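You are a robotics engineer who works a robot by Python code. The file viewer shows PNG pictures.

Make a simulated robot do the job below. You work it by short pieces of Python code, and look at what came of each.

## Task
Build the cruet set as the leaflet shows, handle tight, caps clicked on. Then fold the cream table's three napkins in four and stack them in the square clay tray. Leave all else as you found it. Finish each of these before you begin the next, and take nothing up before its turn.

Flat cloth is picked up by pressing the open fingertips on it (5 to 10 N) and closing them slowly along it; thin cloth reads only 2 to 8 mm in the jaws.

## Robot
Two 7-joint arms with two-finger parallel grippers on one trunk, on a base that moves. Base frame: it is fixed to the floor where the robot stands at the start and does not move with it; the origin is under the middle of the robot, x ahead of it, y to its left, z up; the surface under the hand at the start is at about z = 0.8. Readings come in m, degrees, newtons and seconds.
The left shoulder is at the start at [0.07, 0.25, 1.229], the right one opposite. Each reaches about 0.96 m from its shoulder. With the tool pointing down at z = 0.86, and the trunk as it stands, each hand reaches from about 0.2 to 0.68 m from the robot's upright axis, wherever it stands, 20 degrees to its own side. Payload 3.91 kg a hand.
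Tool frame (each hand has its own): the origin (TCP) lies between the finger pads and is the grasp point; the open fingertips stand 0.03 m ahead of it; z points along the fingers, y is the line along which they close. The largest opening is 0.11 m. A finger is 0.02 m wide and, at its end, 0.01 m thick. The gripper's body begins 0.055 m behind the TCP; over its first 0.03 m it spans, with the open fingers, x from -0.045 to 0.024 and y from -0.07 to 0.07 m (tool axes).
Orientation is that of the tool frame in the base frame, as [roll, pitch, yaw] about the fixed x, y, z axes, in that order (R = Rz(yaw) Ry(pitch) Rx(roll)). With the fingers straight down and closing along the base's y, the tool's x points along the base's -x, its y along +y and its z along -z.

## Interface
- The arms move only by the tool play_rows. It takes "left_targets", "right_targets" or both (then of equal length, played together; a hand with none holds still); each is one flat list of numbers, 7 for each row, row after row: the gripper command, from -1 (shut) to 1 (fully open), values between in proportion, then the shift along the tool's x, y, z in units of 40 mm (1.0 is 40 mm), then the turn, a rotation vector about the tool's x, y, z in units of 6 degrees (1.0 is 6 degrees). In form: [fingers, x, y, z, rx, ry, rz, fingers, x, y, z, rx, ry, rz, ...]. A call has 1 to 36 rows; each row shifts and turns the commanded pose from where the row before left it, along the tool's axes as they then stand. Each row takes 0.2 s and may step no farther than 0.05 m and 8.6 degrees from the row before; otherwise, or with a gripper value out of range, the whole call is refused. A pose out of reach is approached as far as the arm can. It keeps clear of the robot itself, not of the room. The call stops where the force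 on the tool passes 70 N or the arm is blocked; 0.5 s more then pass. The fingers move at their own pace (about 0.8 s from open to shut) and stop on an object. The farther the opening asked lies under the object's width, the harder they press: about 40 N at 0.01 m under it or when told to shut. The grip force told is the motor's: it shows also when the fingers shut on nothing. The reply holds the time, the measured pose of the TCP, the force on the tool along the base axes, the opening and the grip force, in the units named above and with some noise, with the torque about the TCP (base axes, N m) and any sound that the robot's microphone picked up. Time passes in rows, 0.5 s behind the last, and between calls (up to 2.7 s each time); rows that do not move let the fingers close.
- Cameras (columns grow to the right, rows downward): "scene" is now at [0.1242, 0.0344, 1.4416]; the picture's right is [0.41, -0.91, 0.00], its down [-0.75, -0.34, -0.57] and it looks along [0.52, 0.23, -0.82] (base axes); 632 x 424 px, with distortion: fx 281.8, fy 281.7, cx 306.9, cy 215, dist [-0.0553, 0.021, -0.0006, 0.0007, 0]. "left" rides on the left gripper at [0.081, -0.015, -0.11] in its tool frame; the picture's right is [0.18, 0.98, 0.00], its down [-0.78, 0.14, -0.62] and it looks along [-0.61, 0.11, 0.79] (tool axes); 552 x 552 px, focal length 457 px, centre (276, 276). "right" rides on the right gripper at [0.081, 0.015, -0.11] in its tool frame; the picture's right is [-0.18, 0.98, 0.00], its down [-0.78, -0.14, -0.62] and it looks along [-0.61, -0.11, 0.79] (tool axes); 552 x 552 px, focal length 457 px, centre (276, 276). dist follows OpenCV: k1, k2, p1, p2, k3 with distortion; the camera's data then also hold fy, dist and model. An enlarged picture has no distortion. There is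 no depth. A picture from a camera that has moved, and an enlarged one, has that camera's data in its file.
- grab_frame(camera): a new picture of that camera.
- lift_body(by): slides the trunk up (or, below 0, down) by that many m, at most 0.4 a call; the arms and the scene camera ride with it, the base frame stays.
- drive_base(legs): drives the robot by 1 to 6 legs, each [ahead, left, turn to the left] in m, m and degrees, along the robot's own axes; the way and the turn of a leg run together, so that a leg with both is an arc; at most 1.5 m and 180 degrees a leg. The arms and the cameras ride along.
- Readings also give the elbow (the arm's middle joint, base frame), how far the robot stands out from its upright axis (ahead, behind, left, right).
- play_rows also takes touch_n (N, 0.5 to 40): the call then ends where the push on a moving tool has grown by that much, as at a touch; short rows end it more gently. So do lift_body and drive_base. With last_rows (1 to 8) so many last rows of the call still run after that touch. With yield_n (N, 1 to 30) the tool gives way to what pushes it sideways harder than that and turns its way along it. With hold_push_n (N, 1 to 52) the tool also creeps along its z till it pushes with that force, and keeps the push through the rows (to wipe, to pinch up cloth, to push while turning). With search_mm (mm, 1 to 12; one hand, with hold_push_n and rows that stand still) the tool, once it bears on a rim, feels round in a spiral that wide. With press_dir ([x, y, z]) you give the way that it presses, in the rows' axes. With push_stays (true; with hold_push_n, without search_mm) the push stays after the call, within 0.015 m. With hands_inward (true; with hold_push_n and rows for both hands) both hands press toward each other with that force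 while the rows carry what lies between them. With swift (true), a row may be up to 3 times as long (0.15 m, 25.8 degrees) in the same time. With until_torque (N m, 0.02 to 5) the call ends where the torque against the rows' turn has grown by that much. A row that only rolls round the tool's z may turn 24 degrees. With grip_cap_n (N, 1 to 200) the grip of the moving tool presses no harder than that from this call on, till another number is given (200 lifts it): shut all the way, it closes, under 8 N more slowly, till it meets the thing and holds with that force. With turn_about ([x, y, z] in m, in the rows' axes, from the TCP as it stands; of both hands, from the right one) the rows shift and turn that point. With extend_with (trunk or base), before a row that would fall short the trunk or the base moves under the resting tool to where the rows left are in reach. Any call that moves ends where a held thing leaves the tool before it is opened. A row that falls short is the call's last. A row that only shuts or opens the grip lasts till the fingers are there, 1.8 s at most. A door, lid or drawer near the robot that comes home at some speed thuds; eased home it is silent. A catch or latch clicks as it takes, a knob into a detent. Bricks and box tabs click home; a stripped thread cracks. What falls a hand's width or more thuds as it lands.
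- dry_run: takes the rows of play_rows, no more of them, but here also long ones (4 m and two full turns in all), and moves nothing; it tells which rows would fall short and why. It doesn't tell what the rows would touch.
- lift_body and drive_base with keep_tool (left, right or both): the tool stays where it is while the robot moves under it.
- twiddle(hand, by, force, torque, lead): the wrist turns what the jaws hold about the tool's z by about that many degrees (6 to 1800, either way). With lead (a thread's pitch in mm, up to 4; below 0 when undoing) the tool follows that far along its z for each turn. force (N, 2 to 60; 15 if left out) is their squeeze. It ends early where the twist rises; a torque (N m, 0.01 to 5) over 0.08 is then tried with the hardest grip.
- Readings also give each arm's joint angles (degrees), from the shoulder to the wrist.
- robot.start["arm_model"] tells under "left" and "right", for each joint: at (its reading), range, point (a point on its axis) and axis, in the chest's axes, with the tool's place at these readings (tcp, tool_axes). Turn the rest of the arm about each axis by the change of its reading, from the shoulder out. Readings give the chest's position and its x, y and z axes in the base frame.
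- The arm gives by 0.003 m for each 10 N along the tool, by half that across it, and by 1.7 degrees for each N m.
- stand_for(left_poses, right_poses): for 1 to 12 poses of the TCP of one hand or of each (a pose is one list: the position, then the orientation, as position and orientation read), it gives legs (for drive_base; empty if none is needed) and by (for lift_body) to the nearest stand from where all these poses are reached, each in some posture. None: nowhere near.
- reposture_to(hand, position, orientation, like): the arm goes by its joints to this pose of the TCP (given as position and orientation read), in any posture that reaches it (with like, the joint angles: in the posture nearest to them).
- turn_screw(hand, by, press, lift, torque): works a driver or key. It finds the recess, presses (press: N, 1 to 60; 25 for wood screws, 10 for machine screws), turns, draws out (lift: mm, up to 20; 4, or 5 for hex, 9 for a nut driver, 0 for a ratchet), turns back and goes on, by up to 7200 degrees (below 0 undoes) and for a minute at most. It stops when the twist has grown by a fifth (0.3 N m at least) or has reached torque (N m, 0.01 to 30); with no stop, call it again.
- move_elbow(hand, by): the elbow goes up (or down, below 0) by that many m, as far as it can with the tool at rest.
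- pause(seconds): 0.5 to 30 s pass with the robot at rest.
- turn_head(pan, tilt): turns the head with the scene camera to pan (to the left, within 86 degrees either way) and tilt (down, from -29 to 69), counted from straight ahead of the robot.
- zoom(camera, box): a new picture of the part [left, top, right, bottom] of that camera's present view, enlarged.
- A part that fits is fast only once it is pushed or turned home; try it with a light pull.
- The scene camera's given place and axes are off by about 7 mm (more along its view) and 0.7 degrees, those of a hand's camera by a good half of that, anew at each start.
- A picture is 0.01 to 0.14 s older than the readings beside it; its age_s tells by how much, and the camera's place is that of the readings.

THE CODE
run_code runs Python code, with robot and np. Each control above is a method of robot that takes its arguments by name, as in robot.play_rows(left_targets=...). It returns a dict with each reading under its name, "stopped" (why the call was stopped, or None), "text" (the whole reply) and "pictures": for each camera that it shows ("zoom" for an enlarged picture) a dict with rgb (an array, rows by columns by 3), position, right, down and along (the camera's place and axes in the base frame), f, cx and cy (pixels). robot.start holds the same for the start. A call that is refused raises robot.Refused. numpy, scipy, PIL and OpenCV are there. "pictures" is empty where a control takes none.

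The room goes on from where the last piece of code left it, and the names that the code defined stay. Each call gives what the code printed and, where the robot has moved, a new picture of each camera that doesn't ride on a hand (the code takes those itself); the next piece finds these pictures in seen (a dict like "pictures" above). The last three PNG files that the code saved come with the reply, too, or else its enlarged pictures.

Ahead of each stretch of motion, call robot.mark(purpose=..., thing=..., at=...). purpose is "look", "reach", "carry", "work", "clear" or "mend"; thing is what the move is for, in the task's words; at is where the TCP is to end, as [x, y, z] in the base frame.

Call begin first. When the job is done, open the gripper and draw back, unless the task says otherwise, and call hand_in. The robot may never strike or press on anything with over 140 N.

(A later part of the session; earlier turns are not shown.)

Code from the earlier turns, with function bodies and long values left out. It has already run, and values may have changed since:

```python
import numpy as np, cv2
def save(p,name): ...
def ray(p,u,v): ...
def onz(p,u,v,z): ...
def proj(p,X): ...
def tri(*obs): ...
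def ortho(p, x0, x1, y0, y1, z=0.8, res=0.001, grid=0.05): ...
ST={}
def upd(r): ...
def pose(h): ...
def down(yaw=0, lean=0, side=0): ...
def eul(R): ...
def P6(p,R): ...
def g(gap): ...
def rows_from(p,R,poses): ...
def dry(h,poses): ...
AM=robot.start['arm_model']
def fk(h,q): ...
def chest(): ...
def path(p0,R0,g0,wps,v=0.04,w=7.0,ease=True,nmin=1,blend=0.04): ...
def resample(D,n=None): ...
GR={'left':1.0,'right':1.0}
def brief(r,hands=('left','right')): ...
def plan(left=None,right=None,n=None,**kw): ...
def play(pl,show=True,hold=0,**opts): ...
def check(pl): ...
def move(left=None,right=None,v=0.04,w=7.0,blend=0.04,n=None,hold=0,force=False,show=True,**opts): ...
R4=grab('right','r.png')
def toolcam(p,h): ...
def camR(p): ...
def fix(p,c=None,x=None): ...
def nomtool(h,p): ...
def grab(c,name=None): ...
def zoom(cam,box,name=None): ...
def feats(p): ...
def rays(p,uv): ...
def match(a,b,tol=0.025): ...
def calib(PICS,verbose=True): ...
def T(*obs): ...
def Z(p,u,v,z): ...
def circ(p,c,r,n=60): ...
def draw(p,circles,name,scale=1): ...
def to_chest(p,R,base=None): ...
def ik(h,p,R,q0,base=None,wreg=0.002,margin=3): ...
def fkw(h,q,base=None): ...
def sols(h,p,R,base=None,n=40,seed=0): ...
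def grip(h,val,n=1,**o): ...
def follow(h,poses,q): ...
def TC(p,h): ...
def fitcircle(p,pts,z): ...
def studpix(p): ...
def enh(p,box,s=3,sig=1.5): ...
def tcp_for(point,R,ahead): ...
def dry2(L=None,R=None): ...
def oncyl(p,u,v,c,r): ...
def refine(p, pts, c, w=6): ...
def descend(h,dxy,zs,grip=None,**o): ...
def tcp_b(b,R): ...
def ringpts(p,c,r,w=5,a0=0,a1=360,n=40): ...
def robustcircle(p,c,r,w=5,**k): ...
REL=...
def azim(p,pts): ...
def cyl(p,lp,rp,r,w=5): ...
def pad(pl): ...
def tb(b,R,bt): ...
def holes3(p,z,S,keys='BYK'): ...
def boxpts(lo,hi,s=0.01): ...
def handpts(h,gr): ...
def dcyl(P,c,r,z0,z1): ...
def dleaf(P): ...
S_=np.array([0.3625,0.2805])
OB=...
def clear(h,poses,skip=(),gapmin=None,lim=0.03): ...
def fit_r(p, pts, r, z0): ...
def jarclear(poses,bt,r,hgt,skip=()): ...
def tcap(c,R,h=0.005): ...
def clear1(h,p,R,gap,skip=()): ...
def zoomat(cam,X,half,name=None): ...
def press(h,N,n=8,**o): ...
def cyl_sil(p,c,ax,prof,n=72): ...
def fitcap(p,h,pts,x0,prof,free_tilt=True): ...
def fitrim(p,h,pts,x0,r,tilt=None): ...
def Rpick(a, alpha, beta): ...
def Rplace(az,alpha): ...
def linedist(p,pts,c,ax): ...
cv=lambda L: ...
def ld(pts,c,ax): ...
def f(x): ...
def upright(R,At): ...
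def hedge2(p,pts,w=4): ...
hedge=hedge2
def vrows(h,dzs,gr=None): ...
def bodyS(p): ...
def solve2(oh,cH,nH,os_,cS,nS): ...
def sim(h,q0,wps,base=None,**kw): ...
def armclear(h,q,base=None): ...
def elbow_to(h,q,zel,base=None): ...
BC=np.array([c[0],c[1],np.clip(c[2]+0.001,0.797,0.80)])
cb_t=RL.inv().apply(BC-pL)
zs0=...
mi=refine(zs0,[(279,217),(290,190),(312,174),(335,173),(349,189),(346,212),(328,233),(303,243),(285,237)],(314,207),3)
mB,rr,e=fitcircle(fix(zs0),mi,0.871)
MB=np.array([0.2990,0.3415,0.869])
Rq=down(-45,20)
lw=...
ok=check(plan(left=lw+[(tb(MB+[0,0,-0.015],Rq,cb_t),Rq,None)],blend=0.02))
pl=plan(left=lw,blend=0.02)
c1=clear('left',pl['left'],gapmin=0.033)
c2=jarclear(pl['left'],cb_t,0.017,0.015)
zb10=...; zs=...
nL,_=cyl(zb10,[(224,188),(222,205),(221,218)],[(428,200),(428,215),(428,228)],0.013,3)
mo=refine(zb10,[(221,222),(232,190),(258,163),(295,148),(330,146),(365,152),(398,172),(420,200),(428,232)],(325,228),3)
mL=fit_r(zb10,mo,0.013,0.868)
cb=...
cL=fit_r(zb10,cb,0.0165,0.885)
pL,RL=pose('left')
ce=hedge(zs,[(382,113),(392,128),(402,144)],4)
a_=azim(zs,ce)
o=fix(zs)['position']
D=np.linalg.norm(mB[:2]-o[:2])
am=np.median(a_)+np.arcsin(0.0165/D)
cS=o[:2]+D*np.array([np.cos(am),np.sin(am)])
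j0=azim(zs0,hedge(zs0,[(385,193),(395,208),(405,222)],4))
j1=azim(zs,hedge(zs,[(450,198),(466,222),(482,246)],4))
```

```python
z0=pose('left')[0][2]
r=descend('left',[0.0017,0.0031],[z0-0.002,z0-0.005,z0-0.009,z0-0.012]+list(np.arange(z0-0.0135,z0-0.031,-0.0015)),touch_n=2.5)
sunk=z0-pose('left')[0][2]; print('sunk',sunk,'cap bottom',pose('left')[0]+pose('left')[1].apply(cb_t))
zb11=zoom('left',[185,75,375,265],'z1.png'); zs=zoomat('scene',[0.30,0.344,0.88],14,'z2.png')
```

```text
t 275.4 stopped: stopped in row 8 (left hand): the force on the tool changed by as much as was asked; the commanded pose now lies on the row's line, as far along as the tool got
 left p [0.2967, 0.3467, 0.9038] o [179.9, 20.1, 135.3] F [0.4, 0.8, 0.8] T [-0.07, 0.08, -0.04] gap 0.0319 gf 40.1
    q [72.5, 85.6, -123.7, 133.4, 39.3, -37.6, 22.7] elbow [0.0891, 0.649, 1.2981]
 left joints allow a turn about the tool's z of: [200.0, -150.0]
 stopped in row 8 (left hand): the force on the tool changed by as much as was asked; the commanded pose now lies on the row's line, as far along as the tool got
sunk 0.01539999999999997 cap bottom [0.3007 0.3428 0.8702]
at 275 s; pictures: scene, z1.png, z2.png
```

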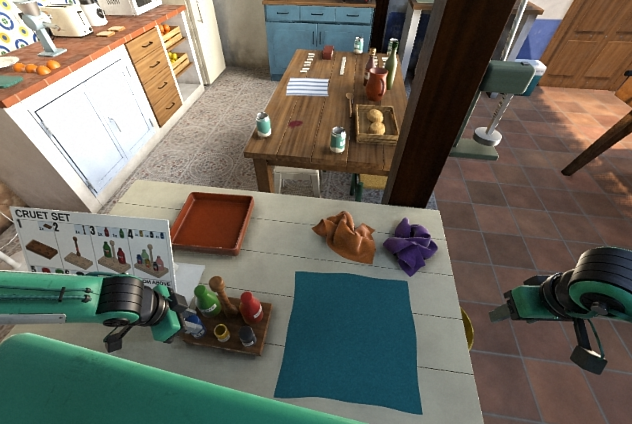

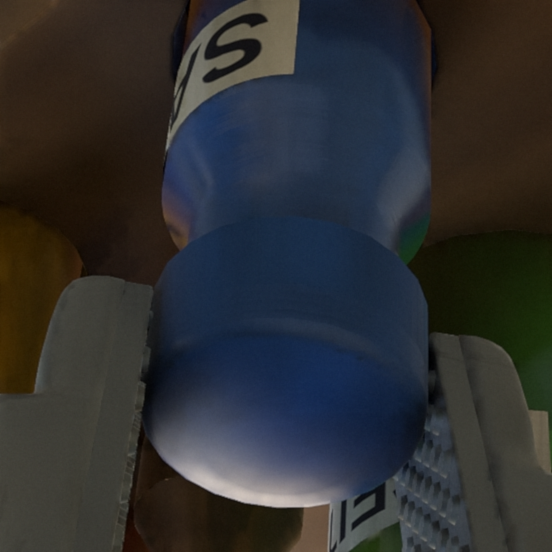

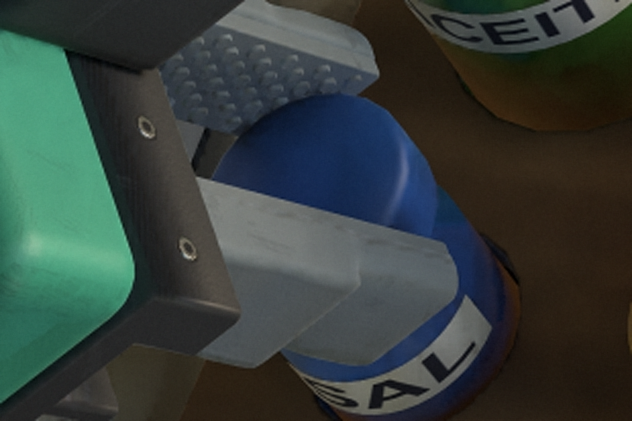

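```python
bL,_=cyl(zb11,[(163,175),(162,188),(162,200)],[(431,110),(431,150),(431,190)],0.017,3); print('body L',bL)
cb=refine(zb11,[(158,275),(178,252),(205,233),(240,220),(285,216),(325,222),(365,235),(395,255),(415,280),(426,305)],(288,308),3)
cL=fit_r(zb11,cb,0.0165,0.87); print('cap rim',cL)
cs,_=cyl(zb11,[(153,292),(151,305)],[(428,318),(428,326)],0.0165,3); print('cap sil',cs)
ce=hedge(zs,[(405,133),(415,148),(425,163)],4); a_=azim(zs,ce); o=fix(zs)['position']; print(ce,np.degrees(a_))
j1=azim(zs,hedge(zs,[(450,198),(466,222),(482,246)],4)); print(np.degrees(j1))
am=np.median(a_)+np.arcsin(0.0165/D); cS=o[:2]+D*np.array([np.cos(am),np.sin(am)]); am=np.median(j1)+np.arcsin(0.017/D); jS=o[:2]+D*np.array([np.cos(am),np.sin(am)]); print(cS,jS)
print('shift',solve2(fix(zb11)['position'],cL[0][:2],bL,o,cS,jS),solve2(fix(zb11)['position'],cs,bL,o,cS,jS),'hand alone',bL-cL[0][:2])
```

```text
az [-45.54 -45.55 -45.47] [-28.78 -28.86 -28.84]
body L [0.3002 0.3426]
cap rim (array([0.3006, 0.3426, 0.8699]), np.float64(0.016500000000003415), np.float64(9.285320878401129e-05))
  az [-45.19 -45.22] [-29.09 -29.1 ]
cap sil [0.3008 0.3423]
[[406.2873 133.    ]
 [417.2926 148.    ]
 [427.5345 163.    ]] [57.7291 57.7355 57.7558]
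[57.8121 57.8289 57.8573]
[0.3008 0.3444] [0.2999 0.345 ]
shift [-0.001   0.0005] [-0.0009  0.0006] hand alone [-0.0003  0.    ]
at 275 s; pictures: none, as the robot has not moved
```

```python
pL,RL=pose('left'); z0=pL[2]
rows=[]
for d in [[-0.0008,0.0004,0.0],[0,0,0]]+[[0,0,-0.001]]*3+[[0,0,-0.0015]]*7: rows+=[-1]+[float(v) for v in RL.inv().apply(d)/0.04]+[0,0,0]
r=upd(robot.play_rows(left_targets=rows,touch_n=2.5)); brief(r,['left']); sunk=z0-pose('left')[0][2]; print('sunk',sunk)
zb12=zoom('left',[185,75,375,265],'z1.png')
```

```text
t 276.9 stopped: stopped in row 5 (left hand): the force on the tool changed by as much as was asked; the commanded pose now lies on the row's line, as far along as the tool got
 left p [0.2956, 0.3471, 0.9036] o [179.9, 20.1, 135.3] F [0.8, 0.8, 0.4] T [-0.08, 0.12, -0.04] gap 0.0319 gf 40.1
    q [72.4, 85.8, -123.7, 133.5, 39.2, -37.5, 22.7] elbow [0.0879, 0.649, 1.2982]
 left joints allow a turn about the tool's z of: [200.0, -150.0]
 stopped in row 5 (left hand): the force on the tool changed by as much as was asked; the commanded pose now lies on the row's line, as far along as the tool got
sunk 0.000200000000000089
at 277 s; pictures: scene, z1.png
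```

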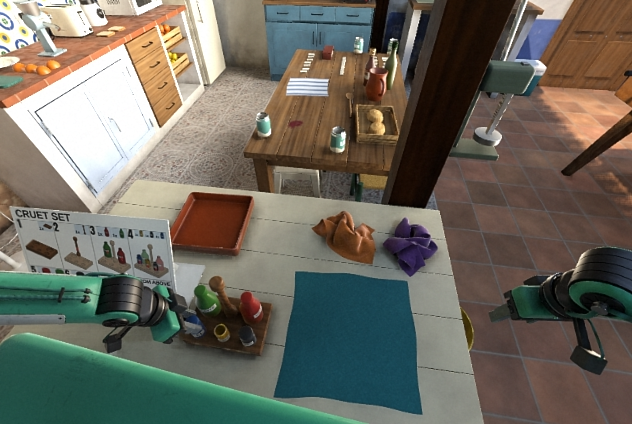

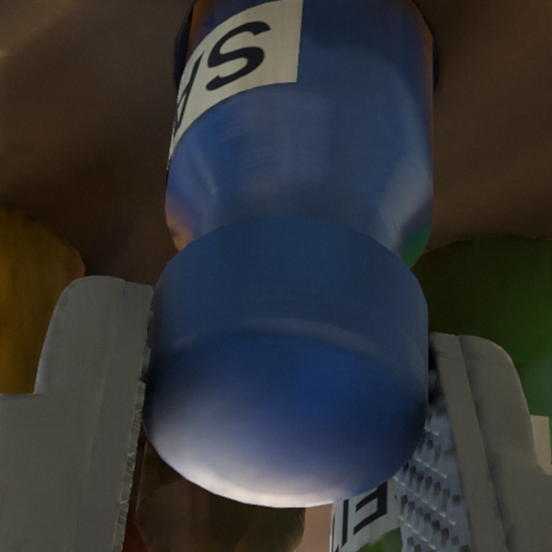

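```python
zs=zoomat('scene',[0.30,0.344,0.88],14); save(cv2.convertScaleAbs(zs['rgb'],alpha=1.8),'z2.png')
bL,_=cyl(zb12,[(166,180),(165,192),(165,204)],[(434,110),(434,150),(434,190)],0.017,3); print('body L',bL)
cb=refine(zb12,[(158,275),(178,252),(205,233),(240,220),(285,216),(325,222),(365,235),(395,255),(415,280),(426,305)],(288,308),3)
cL=fit_r(zb12,cb,0.0165,0.87); print('cap rim',cL)
cs,_=cyl(zb12,[(153,292),(151,305)],[(428,318),(428,326)],0.0165,3); print('cap sil',cs)
ce=hedge(zs,[(400,133),(410,148),(420,163)],6); a_=azim(zs,ce); o=fix(zs)['position']; print(ce,np.degrees(a_))
j1=azim(zs,hedge(zs,[(450,198),(466,222),(482,246)],5)); print(np.degrees(j1))
am=np.median(a_)+np.arcsin(0.0165/D); cS=o[:2]+D*np.array([np.cos(am),np.sin(am)]); am=np.median(j1)+np.arcsin(0.017/D); jS=o[:2]+D*np.array([np.cos(am),np.sin(am)]); print(cS,jS)
print('shift',solve2(fix(zb12)['position'],cL[0][:2],bL,o,cS,jS),solve2(fix(zb12)['position'],cs,bL,o,cS,jS),'hand alone',bL-cL[0][:2])
print('tilt',fitrim(zb12,'left',cb,np.array([6,0,34,20.]),0.0165)[:2])
# jar width in the head camera, to check the radius used
zj=zs0; print('jar by head',cyl(zj,[(275,262),(283,276),(293,291)],[(385,193),(395,208),(405,222)],0.017,6),D)
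```

```text
az [-45.24 -45.27 -45.21] [-28.64 -28.67 -28.68]
body L [0.2999 0.3429]
cap rim (array([0.2991, 0.3432, 0.8703]), np.float64(0.016500000000013088), np.float64(6.174687822465066e-05))
  az [-45.15 -45.2 ] [-29.07 -29.08]
cap sil [0.2996 0.3427]
[[395.9277 133.    ]
 [407.1277 148.    ]
 [418.9706 163.    ]] [57.8929 57.8969 57.8894]
[57.7938 57.8097 57.8209]
[0.2997 0.3448] [0.2998 0.3448]
shift [0.0002 0.0002] [0.0002 0.0003] hand alone [ 0.0009 -0.0003]
tilt (array([ 6.901 ,  0.0415, 32.7628, 20.9835]), np.float64(0.16745796574837626))
  az [63.01 63.13 63.18] [57.91 57.92 57.98]
jar by head (array([0.3002, 0.346 ]), np.float64(0.3735982962371831)) 0.3751794125342285
at 277 s; pictures: z2.png
```

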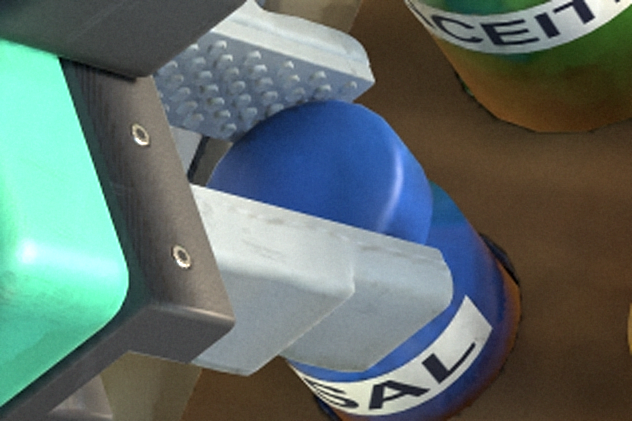

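```python
pL,RL=pose('left'); z0=pL[2]; c0=np.array([0.0003,0.0002])
pts=[np.zeros(2)]*2+[c0+0.0008*np.array([np.cos(a_),np.sin(a_)]) for a_ in np.radians(np.arange(30,391,60))]+[c0]*6
rows=[]
for a_,b_ in zip(pts[:-1],pts[1:]): rows+=[-1]+[float(v) for v in RL.inv().apply([*(b_-a_),0])/0.04]+[0,0,0]
r=upd(robot.play_rows(left_targets=rows,hold_push_n=3,press_dir=[float(v) for v in RL.inv().apply([0,0,-1])])); brief(r,['left']); sunk=z0-pose('left')[0][2]; print('sunk',sunk)
zb13=zoom('left',[185,75,375,265],'z1.png')
```

```text
t 279.9 stopped: None
 left p [0.2964, 0.3473, 0.8951] o [179.9, 20.2, 135.2] F [0.5, 1.4, 4.9] T [-0.04, 0.08, -0.03] gap 0.0319 gf 39.6
    q [71.1, 84.7, -123.7, 132.3, 37.4, -36.6, 24.3] elbow [0.0937, 0.6481, 1.2951]
 left joints allow a turn about the tool's z of: [200.0, -150.0]
sunk 0.008499999999999952
at 280 s; pictures: scene, z1.png
```

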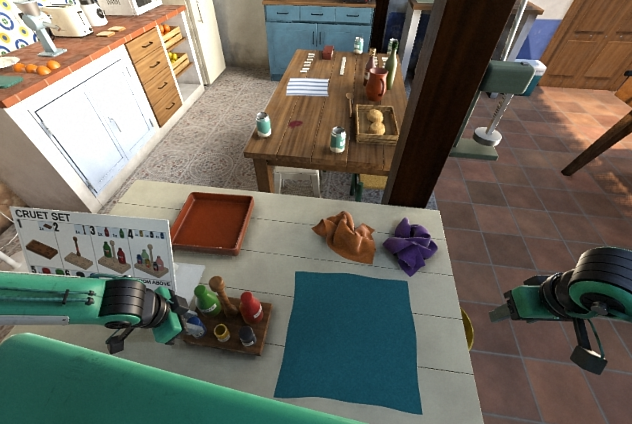

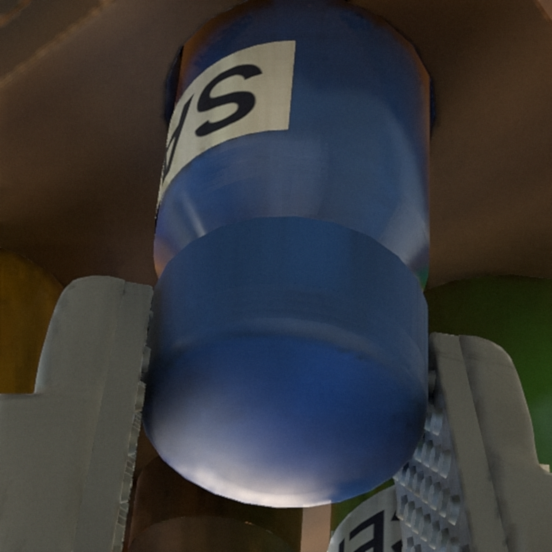

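```python
robot.mark(purpose='work',thing='blue cap',at=[0.2964,0.3473,0.8935])
r=press('left',16,n=7); zb14=zoom('left',[185,75,375,265]); zseat=pose('left')[0][2]
if 'snap' in r['text']:
    r=upd(robot.play_rows(left_targets=vrows('left',[0.003,0.004,0.003]))); brief(r,['left']); print('rose',pose('left')[0][2]-zseat)
    zb15=zoom('left',[185,75,375,265]); save(np.hstack([zb14['rgb'],zb15['rgb']]),'z2.png')
```

```text
t 281.6 stopped: None
 left p [0.2961, 0.3469, 0.8939] o [179.8, 20.3, 135.2] F [0.3, 1.3, 13.2] T [-0.07, 0.08, -0.03] gap 0.0319 gf 39.8
    q [70.8, 84.6, -123.6, 132.2, 36.9, -36.3, 24.5] elbow [0.095, 0.6482, 1.2942]
 left joints allow a turn about the tool's z of: [200.0, -150.0]
 heard: snap
t 282.8 stopped: None
 left p [0.2962, 0.3472, 0.8979] o [179.9, 20.1, 135.3] F [0.6, 0.8, 0.2] T [-0.09, 0.1, -0.04] gap 0.0319 gf 39.6
    q [71.1, 85.1, -123.3, 132.8, 38.0, -37.0, 23.8] elbow [0.0919, 0.6489, 1.296]
 left joints allow a turn about the tool's z of: [200.0, -150.0]
rose 0.0040000000000000036
at 283 s; pictures: scene, z2.png
```

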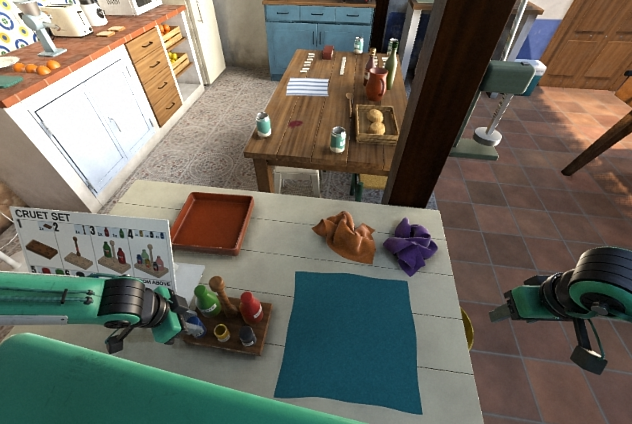

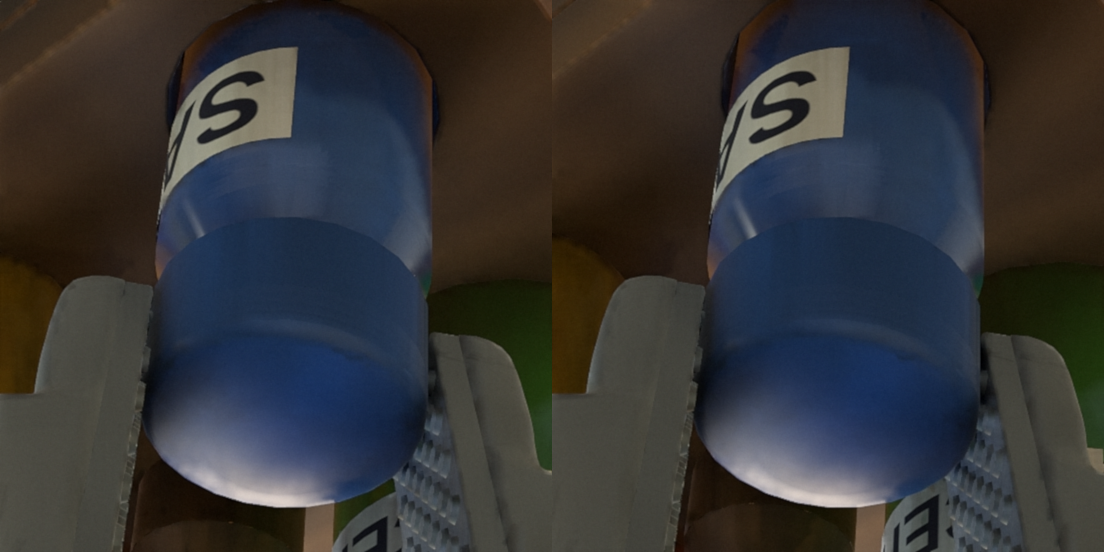

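```python
r=upd(robot.play_rows(left_targets=vrows('left',[-0.003])+[g(0.043),0,0,0,0,0,0])); GR['left']=g(0.043); brief(r,['left'])
OB['blue']=(S_+REL['B'],0.017,0.8,0.878)
def topview(x0,x1,y0,y1,z=0.802,res=0.0008,name=None,grid=0.05):
    p=grab('scene'); C=np.array([[x,y,z] for x in(x0,x1) for y in(y0,y1)]); uv=proj(fix(p),C); lo=np.clip(uv.min(0)-3,0,[632,424]); hi=np.clip(uv.max(0)+3,0,[632,424])
    pz=zoom('scene',[lo[0],lo[1],hi[0],hi[1]]); im=ortho(fix(pz),x0,x1,y0,y1,z,res,grid)
    if name: save(im,name)
    return pz,im
pz,im=topview(0.17,0.64,-0.30,0.20,name='z1.png',res=0.0007)
zo=zoom('scene',[300,200,450,285],'z2.png'); zt=zoom('scene',[160,180,270,265],'z3.png')
```

```text
t 283.5 stopped: None
 left p [0.2962, 0.3461, 0.8952] o [-180.0, 20.1, 134.8] F [0.5, 0.7, 0.7] T [-0.07, 0.09, -0.04] gap 0.0429 gf 0.2
    q [70.9, 84.6, -123.3, 132.4, 37.9, -36.7, 23.6] elbow [0.0949, 0.6479, 1.294]
 left joints allow a turn about the tool's z of: [200.0, -150.0]
at 284 s; pictures: scene, z1.png, z2.png, z3.png
```

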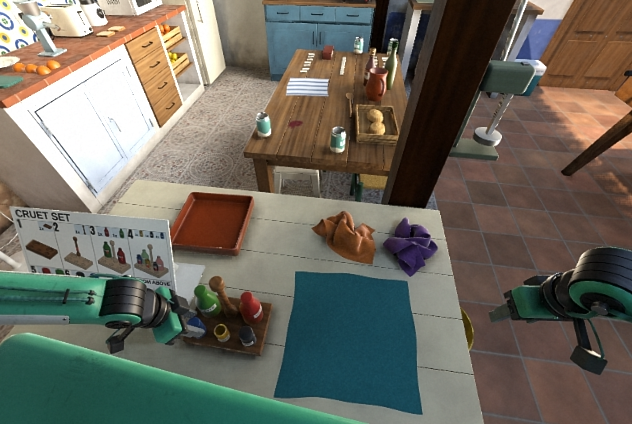

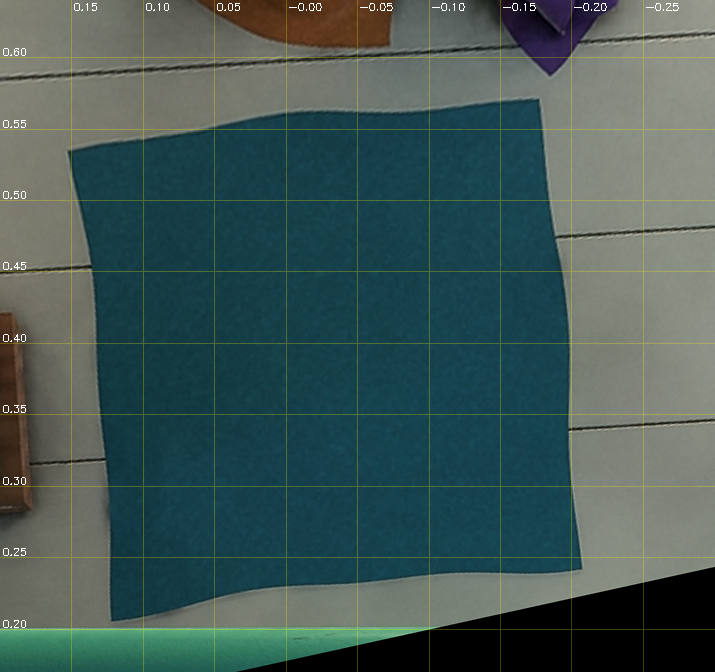

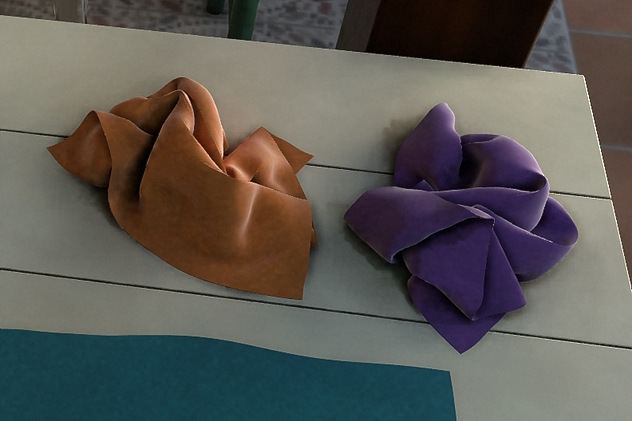

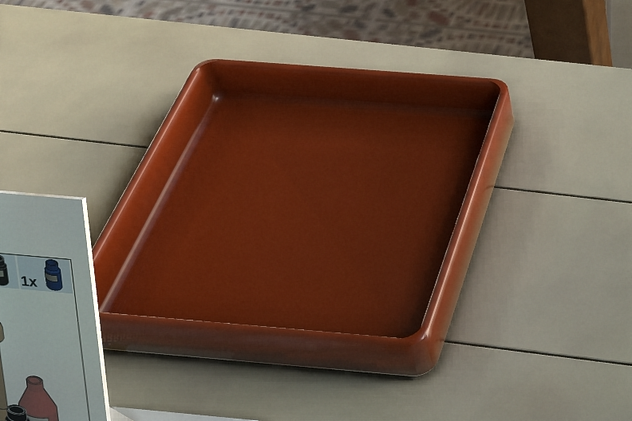

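```python
for n,a_,b_ in (('FL',(205,62),(516,178)),('FR',(505,84),(326,222)),('NR',(424,340),(276,28))):
    print(n,T((zt,*a_),(R4,*b_)))
print('floor corners',Z(zt,217,97,0.808),Z(zt,487,113,0.808),'rim NL',Z(zt,75,312,0.832))
TE=dict(FL=np.array([0.535,0.152]),FR=np.array([0.571,-0.177]),NR=np.array([0.242,-0.207]),NL=np.array([0.206,0.122]))
def unit(v): v=np.array(v,float); return v/np.linalg.norm(v)
def tip(xy,z,R,x=None):
    # TCP such that the lowest fingertip edge is at (xy,z)
    s=1 if R.apply([1,0,0])[2]<-1e-3 else (-1 if R.apply([1,0,0])[2]>1e-3 else 0)
    return np.array([xy[0],xy[1],z])-R.apply([0.01*s if x is None else x,0,0.03])
v=unit(TE['FL']-TE['NL']); u=np.array([-v[1],v[0]]); yaw=np.degrees(np.arctan2(v[1],v[0])); print(yaw)
for l0,l1 in((15,-35),(10,-40),(0,-35)):
    A=down(yaw,l0); B=down(yaw,l1); M=down(yaw,(l0+l1)/2)
    Lw=[([0.27,0.35,0.95],pose('left')[1]),([0.24,0.15,0.95],A),(tip(TE['NL']+0.012*v-0.035*u,0.80,A),A),(tip(TE['NL']+0.012*v-0.057*u,0.80,A),A),(tip(TE['NL']+0.165*v-0.057*u,0.93,M),M),(tip(TE['FL']-0.057*u,0.81,B),B)]
    Rw=[([0.35,-0.28,1.0],pose('right')[1]),([0.26,-0.18,0.93],A),(tip(TE['NR']+0.008*v+0.035*u,0.80,A),A),(tip(TE['NR']+0.008*v+0.057*u,0.80,A),A),(tip(TE['NR']+0.165*v+0.057*u,0.93,M),M),(tip(TE['FR']+0.057*u,0.81,B),B)]
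    print(l0,l1,dry2(Lw,Rw))
```

```text
FL (array([0.7585, 0.6049, 0.8302]), [0.0027, 0.0027])
FR (array([0.7772, 0.3703, 0.8364]), [0.0019, 0.0019])
NR (array([0.5474, 0.343 , 0.8386]), [0.0041, 0.0041])
floor corners [0.7471 0.5936 0.808 ] [0.7737 0.3866 0.808 ] rim NL [0.5281 0.5708 0.832 ]
5.210130683037281
15 -35 left hand would fall short: row 2, 3 (row 2: joint 4 at its end (1 is at the shoulder); short by 0.173 m and 43.0 degrees; another posture of the arm reaches the last pose; with extend_with the robot looks for a place from which the rows are in reach)
right hand would fall short: row 2 (row 2: joint 4 at its end (1 is at the shoulder); short by 0.085 m and 4.0 degrees; another posture of the arm reaches the last pose; with extend_with the robot looks for a place from which the rows are in reach)
10 -40 left hand would fall short: row 2, 3 (row 2: joint 4 at its end (1 is at the shoulder); short by 0.172 m and 44.0 degrees; another posture of the arm reaches the last pose; with extend_with the robot looks for a place from which the rows are in reach)
0 -35 left hand would fall short: row 2, 3 (row 2: joint 4 at its end (1 is at the shoulder); short by 0.169 m and 45.0 degrees; another posture of the arm reaches the last pose; with extend_with the robot looks for a place from which the rows are in reach)
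at 284 s; pictures: scene
```

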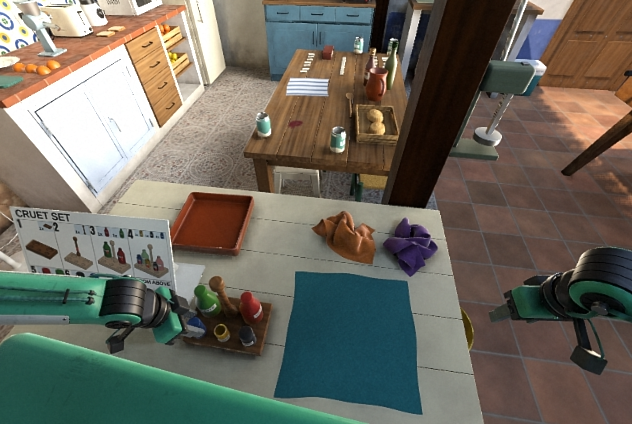

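```python
p=grab('scene','s.png')
topview(0.15,0.9,-0.4,0.7,name='top.png')
```

```text
at 284 s; pictures: s.png, top.png
```

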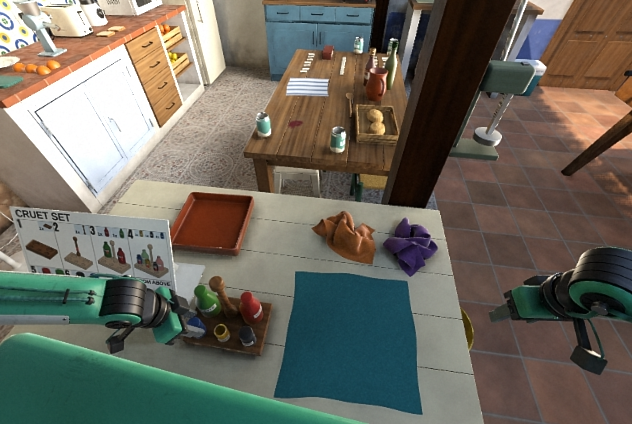

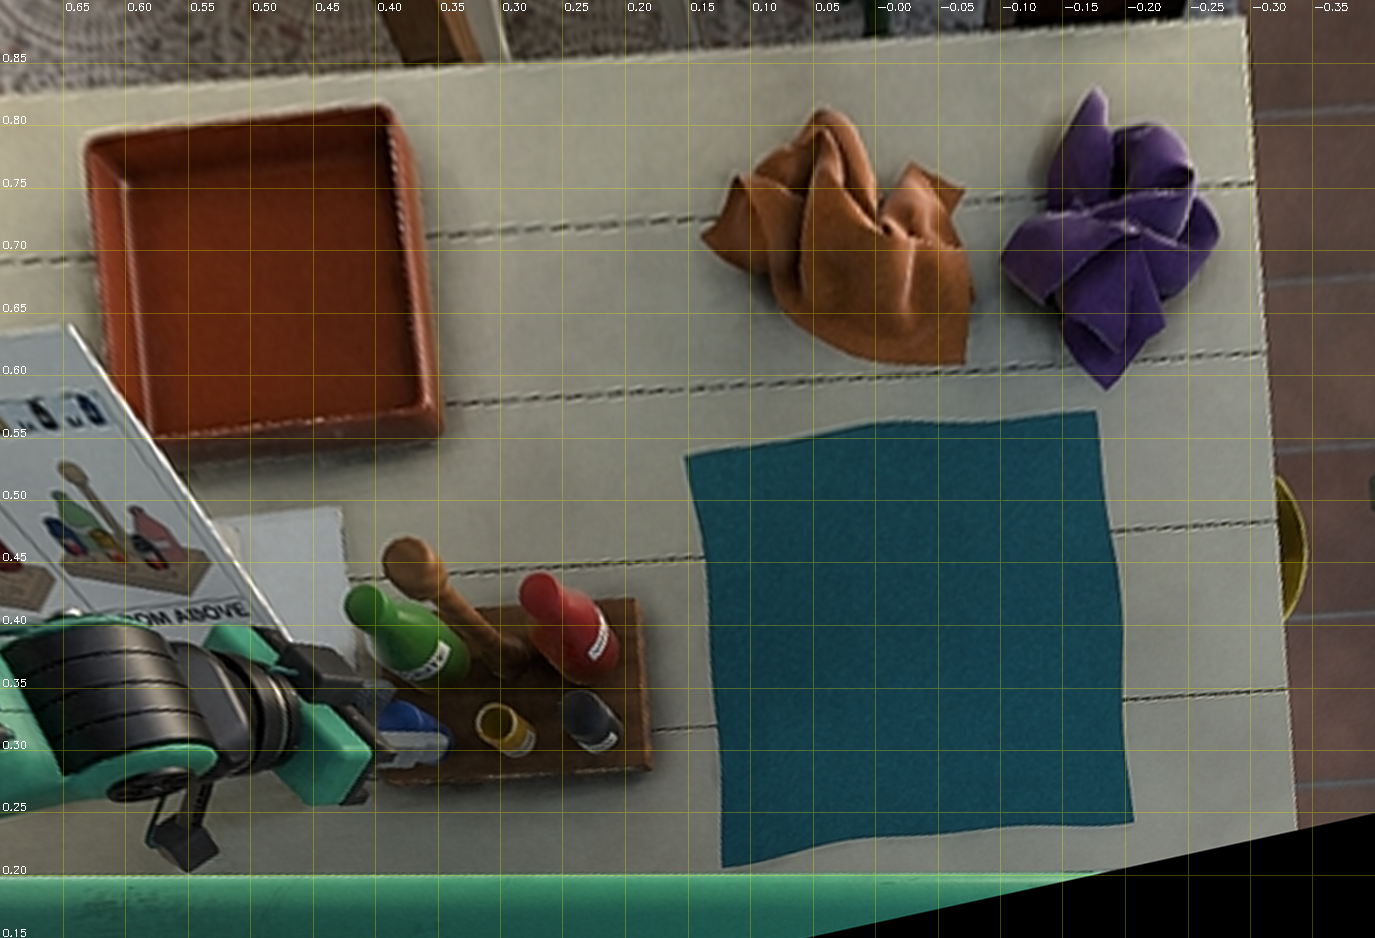

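```python
vv=np.array([np.cos(np.radians(5.2)),np.sin(np.radians(5.2))]); uu=np.array([-vv[1],vv[0]])
PL=np.array([0.221,0.087]); PR=np.array([0.2485,-0.171])
def xyz(a,z): return np.array([a[0],a[1],z])
def arc(a,b,H,l0,l1,yaw0,yaw1,n=10,z0=0.803,z1=0.808):
    w=[]
    for s in np.linspace(0,1,n+1)[1:]:
        th=np.pi*s; f=(1-np.cos(th))/2; xy=a+(b-a)*f; z=z0+(z1-z0)*f+H*np.sin(th)
        R=down(yaw0+(yaw1-yaw0)*f,l0+(l1-l0)*f); w.append((xyz(xy,z)-R.apply([0,0,0.03]),R,None))
    return w
for dz in(0.03,0.05,0.07):
    base=[0,0,dz]; print('trunk',dz)
    WL=[((0.268,0.29,0.895+max(dz,0.045)),down(-25,3),None),((0.232,0.16,0.905),down(0,0),None),(xyz(PL,0.86),down(8,0),None),(xyz(PL,0.832),down(8,0),None)]
    WR=[((0.27,-0.195,0.90),down(3,0),None),(xyz(PR,0.86),down(3,0),None),(xyz(PR,0.832),down(3,0),None)]
    WL+=arc(PL-0.02*uu,np.array([0.535,0.097]),0.125,0,-30,8,8); WR+=arc(PR+0.02*uu,np.array([0.56,-0.12]),0.125,0,-30,3,3)
    for h,W in(('left',WL),('right',WR)):
        o=sim(h,ST[h+'_joint angles'],W,base)
        for i in range(0,len(o),3): print(h,i,np.round(o[i][0]),round(o[i][1],2),np.round(fkw(h,o[i][0],base)[0][3],2),round(armclear(h,o[i][0],base),3))
        print(h,'end',np.round(o[-1][0]),round(max(e for q,e in o),2))
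print(AM['left']['range'])
```

```text
trunk 0.03
left 0 [  71.   84. -123.  133.   37.  -39.   26.] 0.0 [0.1  0.65 1.32] 0.214
left 3 [  70.   74. -120.  138.   41.  -59.   50.] 0.0 [0.16 0.63 1.3 ] 0.241
left 6 [  61.   54. -115.  138.   40.  -74.   85.] 0.0 [0.26 0.56 1.23] 0.241
left 9 [  49.   35. -109.  129.   37.  -82.  109.] 0.0 [0.3  0.47 1.13] 0.172
left 12 [  51.   30. -105.  126.   44.  -85.  111.] 0.0 [0.32 0.43 1.12] 0.155
left 15 [ 60.  33. -94. 119.  69. -84.  95.] 0.0 [0.35 0.45 1.18] 0.164
left 18 [ 62.  29. -88.  95.  85. -87.  73.] 0.0 [0.37 0.43 1.19] 0.151
left 21 [ 60.  18. -87.  63.  91. -89.  52.] 0.0 [0.38 0.36 1.16] 0.145
left end [ 58.  14. -88.  53.  91. -88.  45.] 0.0
right 0 [  63.   76.  -82.  134. -115.   75. -130.] 0.0 [ 0.15 -0.63  1.3 ] 0.788
right 3 [  55.   66.  -88.  136. -127.   77. -113.] 0.0 [ 0.19 -0.61  1.25] 0.72
right 6 [  45.   53.  -94.  133. -138.   80.  -99.] 0.0 [ 0.23 -0.56  1.17] 0.65
right 9 [  40.   45.  -96.  127. -143.   81.  -94.] 0.0 [ 0.24 -0.52  1.12] 0.605
right 12 [  51.   42.  -87.  124. -119.   89. -101.] 0.0 [ 0.29 -0.51  1.16] 0.584
right 15 [  58.   34.  -81.  102. -102.   94. -117.] 0.0 [ 0.34 -0.46  1.17] 0.565
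right 18 [  59.   21.  -81.   68.  -97.   97. -136.] 0.0 [ 0.38 -0.37  1.16] 0.572
right 21 [  58.   10.  -83.   44.  -98.   94. -149.] 0.0 [ 0.38 -0.3   1.14] 0.585
right end [  58.   10.  -83.   44.  -98.   94. -149.] 0.0
trunk 0.05
left 0 [  71.   84. -123.  133.   37.  -39.   26.] 0.0 [0.1  0.65 1.34] 0.223
left 3 [  69.   73. -120.  137.   39.  -58.   51.] 0.0 [0.17 0.63 1.31] 0.245
left 6 [  59.   54. -115.  136.   38.  -72.   85.] 0.0 [0.26 0.56 1.24] 0.245
left 9 [  47.   35. -109.  126.   35.  -80.  108.] 0.0 [0.29 0.46 1.14] 0.185
left 12 [  49.   30. -105.  124.   42.  -83.  109.] 0.0 [0.31 0.43 1.14] 0.168
left 15 [ 58.  33. -94. 117.  67. -83.  94.] 0.0 [0.34 0.45 1.19] 0.174
left 18 [ 61.  29. -88.  93.  84. -86.  72.] 0.0 [0.36 0.42 1.2 ] 0.16
left 21 [ 59.  17. -87.  60.  90. -88.  50.] 0.0 [0.38 0.35 1.17] 0.157
left end [ 57.  12. -88.  49.  90. -87.  43.] 0.0
right 0 [  63.   76.  -82.  134. -115.   75. -130.] 0.0 [ 0.15 -0.63  1.32] 0.794
right 3 [  55.   67.  -88.  135. -127.   76. -115.] 0.0 [ 0.19 -0.61  1.27] 0.729
right 6 [  45.   55.  -94.  132. -138.   78. -101.] 0.0 [ 0.22 -0.57  1.2 ] 0.662
right 9 [  38.   46.  -97.  124. -146.   77.  -95.] 0.0 [ 0.23 -0.52  1.14] 0.611
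right 12 [  47.   43.  -90.  125. -127.   86.  -99.] 0.0 [ 0.27 -0.51  1.16] 0.59
right 15 [  55.   37.  -83.  107. -107.   91. -113.] 0.0 [ 0.32 -0.47  1.18] 0.568
right 18 [  58.   25.  -81.   77.  -98.   95. -131.] 0.0 [ 0.37 -0.4   1.18] 0.568
right 21 [  57.   10.  -83.   43.  -98.   93. -150.] 0.0 [ 0.38 -0.3   1.16] 0.583
right end [  57.    8.  -83.   39.  -98.   92. -152.] 0.0
trunk 0.07
left 0 [  71.   84. -123.  133.   37.  -39.   26.] 0.0 [0.1  0.65 1.36] 0.234
left 3 [  69.   72. -120.  137.   39.  -58.   51.] 0.0 [0.17 0.63 1.33] 0.254
left 6 [  58.   53. -115.  134.   37.  -71.   84.] 0.0 [0.26 0.56 1.25] 0.252
left 9 [  46.   35. -110.  124.   34.  -78.  107.] 0.0 [0.29 0.46 1.15] 0.197
left 12 [  47.   30. -106.  121.   40.  -81.  108.] 0.0 [0.3  0.43 1.15] 0.18
left 15 [ 57.  32. -95. 115.  65. -81.  93.] 0.0 [0.34 0.45 1.2 ] 0.183
left 18 [ 60.  28. -89.  92.  83. -84.  71.] 0.0 [0.36 0.42 1.21] 0.17
left 21 [ 57.  16. -88.  57.  89. -87.  48.] 0.0 [0.38 0.34 1.18] 0.17
left end [ 56.  10. -88.  44.  89. -86.  41.] 0.0
right 0 [  63.   76.  -82.  133. -115.   75. -130.] 0.0 [ 0.15 -0.63  1.34] 0.799
right 3 [  54.   67.  -89.  135. -128.   75. -115.] 0.0 [ 0.19 -0.61  1.29] 0.733
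right 6 [  44.   55.  -94.  130. -139.   77. -102.] 0.0 [ 0.22 -0.57  1.21] 0.667
right 9 [  37.   45.  -98.  121. -148.   75.  -96.] 0.0 [ 0.22 -0.52  1.15] 0.613
right 12 [  45.   43.  -91.  123. -131.   83. -100.] 0.0 [ 0.27 -0.51  1.17] 0.592
right 15 [  54.   37.  -84.  106. -109.   89. -114.] 0.0 [ 0.32 -0.47  1.2 ] 0.568
right 18 [  57.   24.  -82.   75.  -99.   94. -132.] 0.0 [ 0.36 -0.39  1.19] 0.568
right 21 [  56.    7.  -83.   38.  -99.   91. -153.] 0.0 [ 0.38 -0.28  1.17] 0.583
right end [  56.    6.  -83.   33.  -99.   91. -155.] 0.0
[[-66.0, 170.0], [-23.0, 147.0], [-147.0, 147.0], [2.0, 144.0], [-164.0, 164.0], [-115.0, 115.0], [-172.0, 172.0]]
at 284 s; pictures: none, as the robot has not moved
```

```python
robot.mark(purpose='clear',thing='cruet set',at=[0.296,0.346,0.945])
r=upd(robot.lift_body(by=0.05)); brief(r)
GO=g(0.046)
WL=[((0.268,0.29,0.945),down(-25,3),GO),((0.232,0.16,0.91),down(0,0),GO),(xyz(PL,0.862),down(8,0),GO)]
WR=[((0.27,-0.195,0.91),down(3,0),GO),(xyz(PR,0.862),down(3,0),GO)]
pl=plan(left=WL,right=WR)
c1=clear('left',pl['left']); ok=check(pl)
if ok and c1>0.012:
    robot.mark(purpose='reach',thing='teal napkin, near corners',at=[float(PL[0]),float(PL[1]),0.83])
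    play(pl)
    pL=grab('left','l.png'); pR=grab('right','r.png')
```

```text
t 284.7 stopped: None
 left p [0.2967, 0.3466, 0.9442] o [-180.0, 20.1, 134.8] F [0.4, 0.8, 0.7] T [-0.09, 0.07, -0.03] gap 0.0429 gf 0.1
    q [70.8, 84.4, -123.5, 132.1, 37.6, -36.5, 23.7] elbow [0.096, 0.648, 1.3452]
 right p [0.4002, -0.3286, 1.078] o [179.9, 9.9, -169.7] F [0.2, -0.6, -0.7] T [0.09, 0.01, 0.01] gap 0.0600 gf 0.1
    q [63.5, 76.4, -81.5, 132.9, -113.9, 74.8, -131.4] elbow [0.1521, -0.632, 1.3249]
left clearances: {('fing', 'gneck'): (0.019, 0), ('fing', 'gcone'): (0.027, 0)}
12 rows: every row is in reach
t 287.7 stopped: None
 left p [0.2214, 0.0857, 0.8623] o [179.7, -0.1, -171.8] F [0.7, 0.6, 0.8] T [-0.08, 0.1, -0.01] gap 0.0458 gf 0.0
    q [46.4, 30.8, -109.5, 123.8, 34.9, -81.8, 112.5] elbow [0.2988, 0.44, 1.124]
 right p [0.2477, -0.1715, 0.8623] o [-179.8, 0.1, -177.1] F [0.2, -0.6, -0.4] T [0.07, 0.03, 0.01] gap 0.0470 gf 0.1
    q [38.7, 47.3, -98.0, 126.6, -146.8, 78.0, -94.3] elbow [0.2252, -0.5293, 1.148]
 left joints allow a turn about the tool's z of: [320.0, -140.0]
 right joints allow a turn about the tool's z of: [300.0, -110.0]
at 288 s; pictures: scene, l.png, r.png
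```

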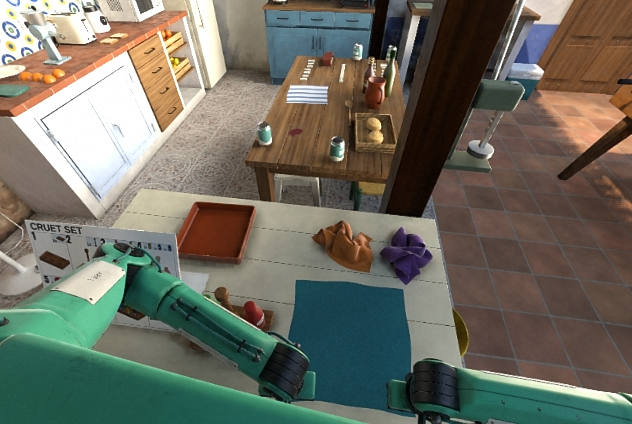

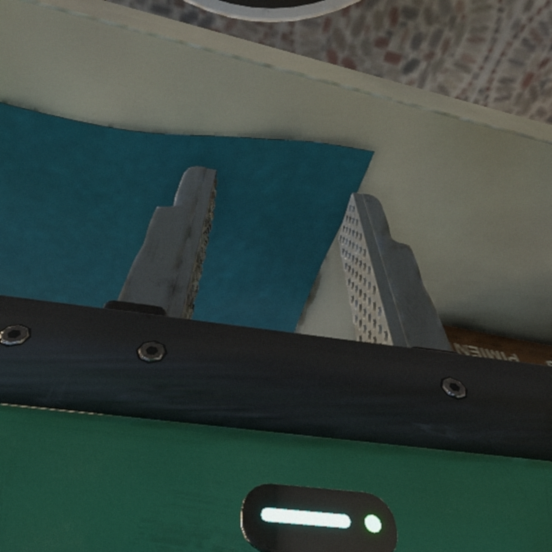

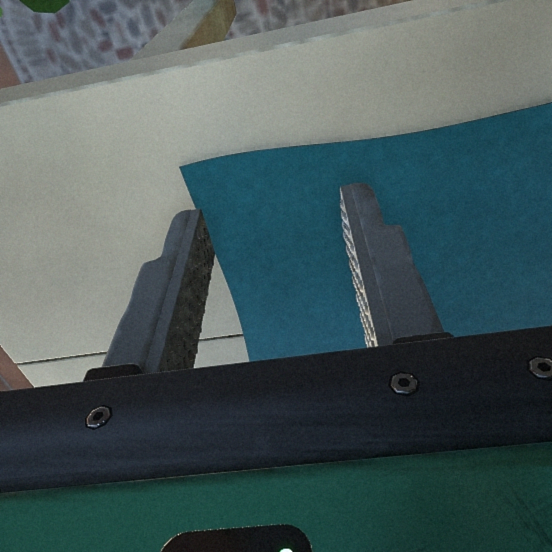

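```python
import cv2
from PIL import Image
def foot(h,xy=None,R=None,gap=0.046,z=0.801):
    p,R0=pose(h); R=R0 if R is None else R
    c=(p+R0.apply([0,0,0.03]))[:2] if xy is None else np.array(xy)
    out=[]
    for s in(1,-1):
        q=np.array([[-0.01,s*gap/2,0],[0.01,s*gap/2,0],[0.01,s*(gap/2+0.01),0],[-0.01,s*(gap/2+0.01),0]])
        W=R.apply(q); out.append(np.c_[W[:,:2]+c,np.full(4,z)])
    return out
def over(p,polys,name=None,col=(255,255,0)):
    im=np.ascontiguousarray(p['rgb']).copy()
    for P_ in polys:
        uv=proj(fix(p),np.array(P_)); cv2.polylines(im,[np.round(uv*16).astype(np.int32)],True,col,1,cv2.LINE_AA,4)
    if name: Image.fromarray(im).save(name)
    return im
a=over(pL,foot('left')); b=over(pR,foot('right'))
Image.fromarray(np.hstack([a,b])).save('lr.png')
print(Z(pL,374,151,0.801),Z(pL,215,135,0.801),Z(pR,180,166,0.801),Z(pR,350,141,0.801))
```

```text
[0.2029 0.1181 0.801 ] [0.2159 0.0572 0.801 ] [ 0.2378 -0.2088  0.801 ] [ 0.2358 -0.1416  0.801 ]
at 288 s; pictures: lr.png
```

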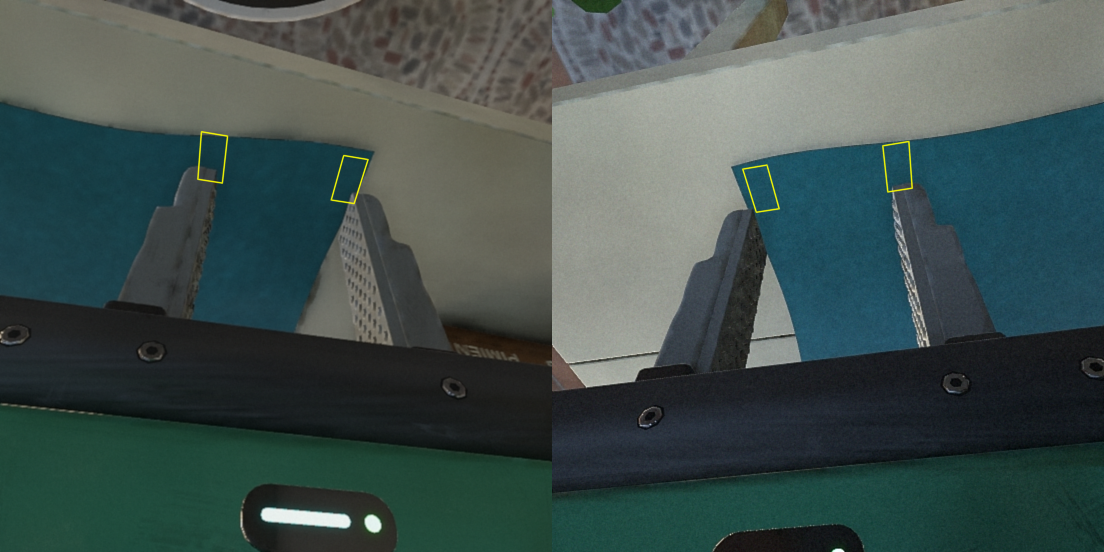

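```python
PL=np.array([0.2205,0.0845]); PR=np.array([0.245,-0.1712])
robot.mark(purpose='reach',thing='teal napkin, near corners',at=[float(PL[0]),float(PL[1]),0.83])
pl={'left':[(xyz(PL,z),down(8,0),GO) for z in(0.85,0.84,0.835)],'right':[(xyz(PR,z),down(2,0),GO) for z in(0.85,0.84,0.835)]}
play(pl,show=False)
r=upd(robot.play_rows(left_targets=[GO,0,0,0,0,0,0]*6,right_targets=[GO,0,0,0,0,0,0]*6,hold_push_n=7)); brief(r)
pL=grab('left'); pR=grab('right'); Image.fromarray(np.hstack([pL['rgb'],pR['rgb']])).save('lr.png')
```

```text
t 290.6 stopped: None
 left p [0.2211, 0.0852, 0.8309] o [180.0, -0.1, -171.8] F [0.6, 2.0, 7.4] T [0.04, 0.11, 0.0] gap 0.0458 gf 0.0
    q [44.0, 30.3, -110.0, 119.3, 32.6, -78.3, 111.1] elbow [0.2889, 0.4379, 1.1132]
 right p [0.2448, -0.1703, 0.8305] o [179.7, 0.1, -177.8] F [-0.1, -0.6, 7.1] T [-0.01, -0.01, 0.01] gap 0.0441 gf 0.7
    q [36.5, 46.1, -98.8, 122.1, -148.9, 74.3, -94.2] elbow [0.2198, -0.5231, 1.136]
 left joints allow a turn about the tool's z of: [320.0, -140.0]
 right joints allow a turn about the tool's z of: [300.0, -110.0]
at 291 s; pictures: scene, lr.png
```

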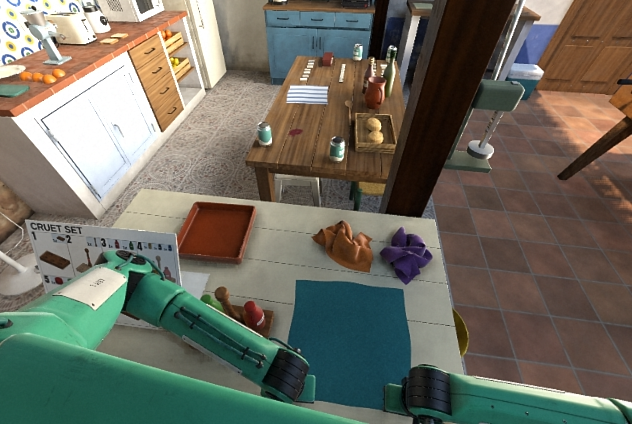

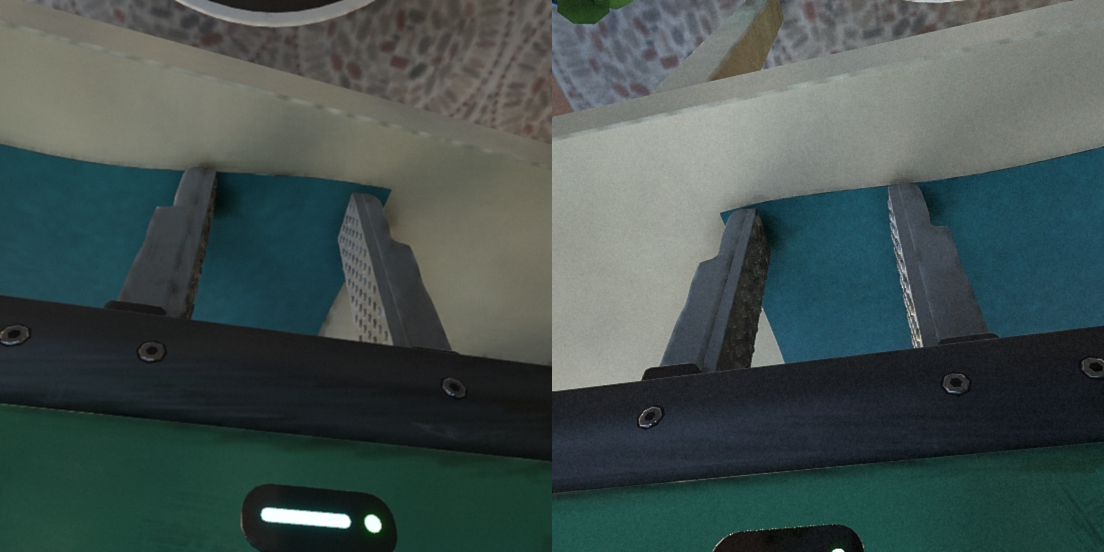

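```python
def pinch(hands,gap0=0.046,shift=None,N=7,step=0.006,pre=0,**o):
    # shift: {hand: total shift along tool y}
    gaps=list(np.arange(gap0-step,0.008,-step))+[0.0]; n=len(gaps); kw={}
    for h in hands:
        s=(shift or {}).get(h,0.0); rows=[g(gap0),0,0,0,0,0,0]*pre
        for gp in gaps: rows+=[g(gp),0,s/n/0.04,0,0,0,0]
        rows+=[-1,0,0,0,0,0,0]*2
        kw[h+'_targets']=rows; GR[h]=-1
    r=upd(robot.play_rows(hold_push_n=N,**kw,**o)); brief(r,hands); return r
def both(name='lr.png'):
    global pL,pR
    pL=grab('left'); pR=grab('right'); Image.fromarray(np.hstack([pL['rgb'],pR['rgb']])).save(name)
robot.mark(purpose='work',thing='teal napkin, pinch near corners',at=[0.224,0.064,0.83])
pinch(['left','right'],shift={'left':-0.02,'right':0.02}); both()
```

```text
t 292.7 stopped: None
 left p [0.224, 0.0648, 0.8311] o [179.9, -0.2, -171.9] F [-0.1, 2.1, 6.3] T [-0.08, 0.1, 0.0] gap 0.0026 gf 6.4
    q [43.6, 27.4, -108.9, 117.6, 33.7, -79.7, 111.2] elbow [0.2937, 0.4191, 1.1049]
 right p [0.2446, -0.1509, 0.8308] o [179.8, 0.1, -177.7] F [0.0, -2.4, 7.0] T [0.01, 0.01, 0.02] gap 0.0020 gf 39.6
    q [36.4, 43.0, -98.6, 121.4, -149.0, 76.3, -93.0] elbow [0.2279, -0.5072, 1.124]
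 left joints allow a turn about the tool's z of: [320.0, -140.0]
 right joints allow a turn about the tool's z of: [300.0, -110.0]
at 293 s; pictures: scene, lr.png
```

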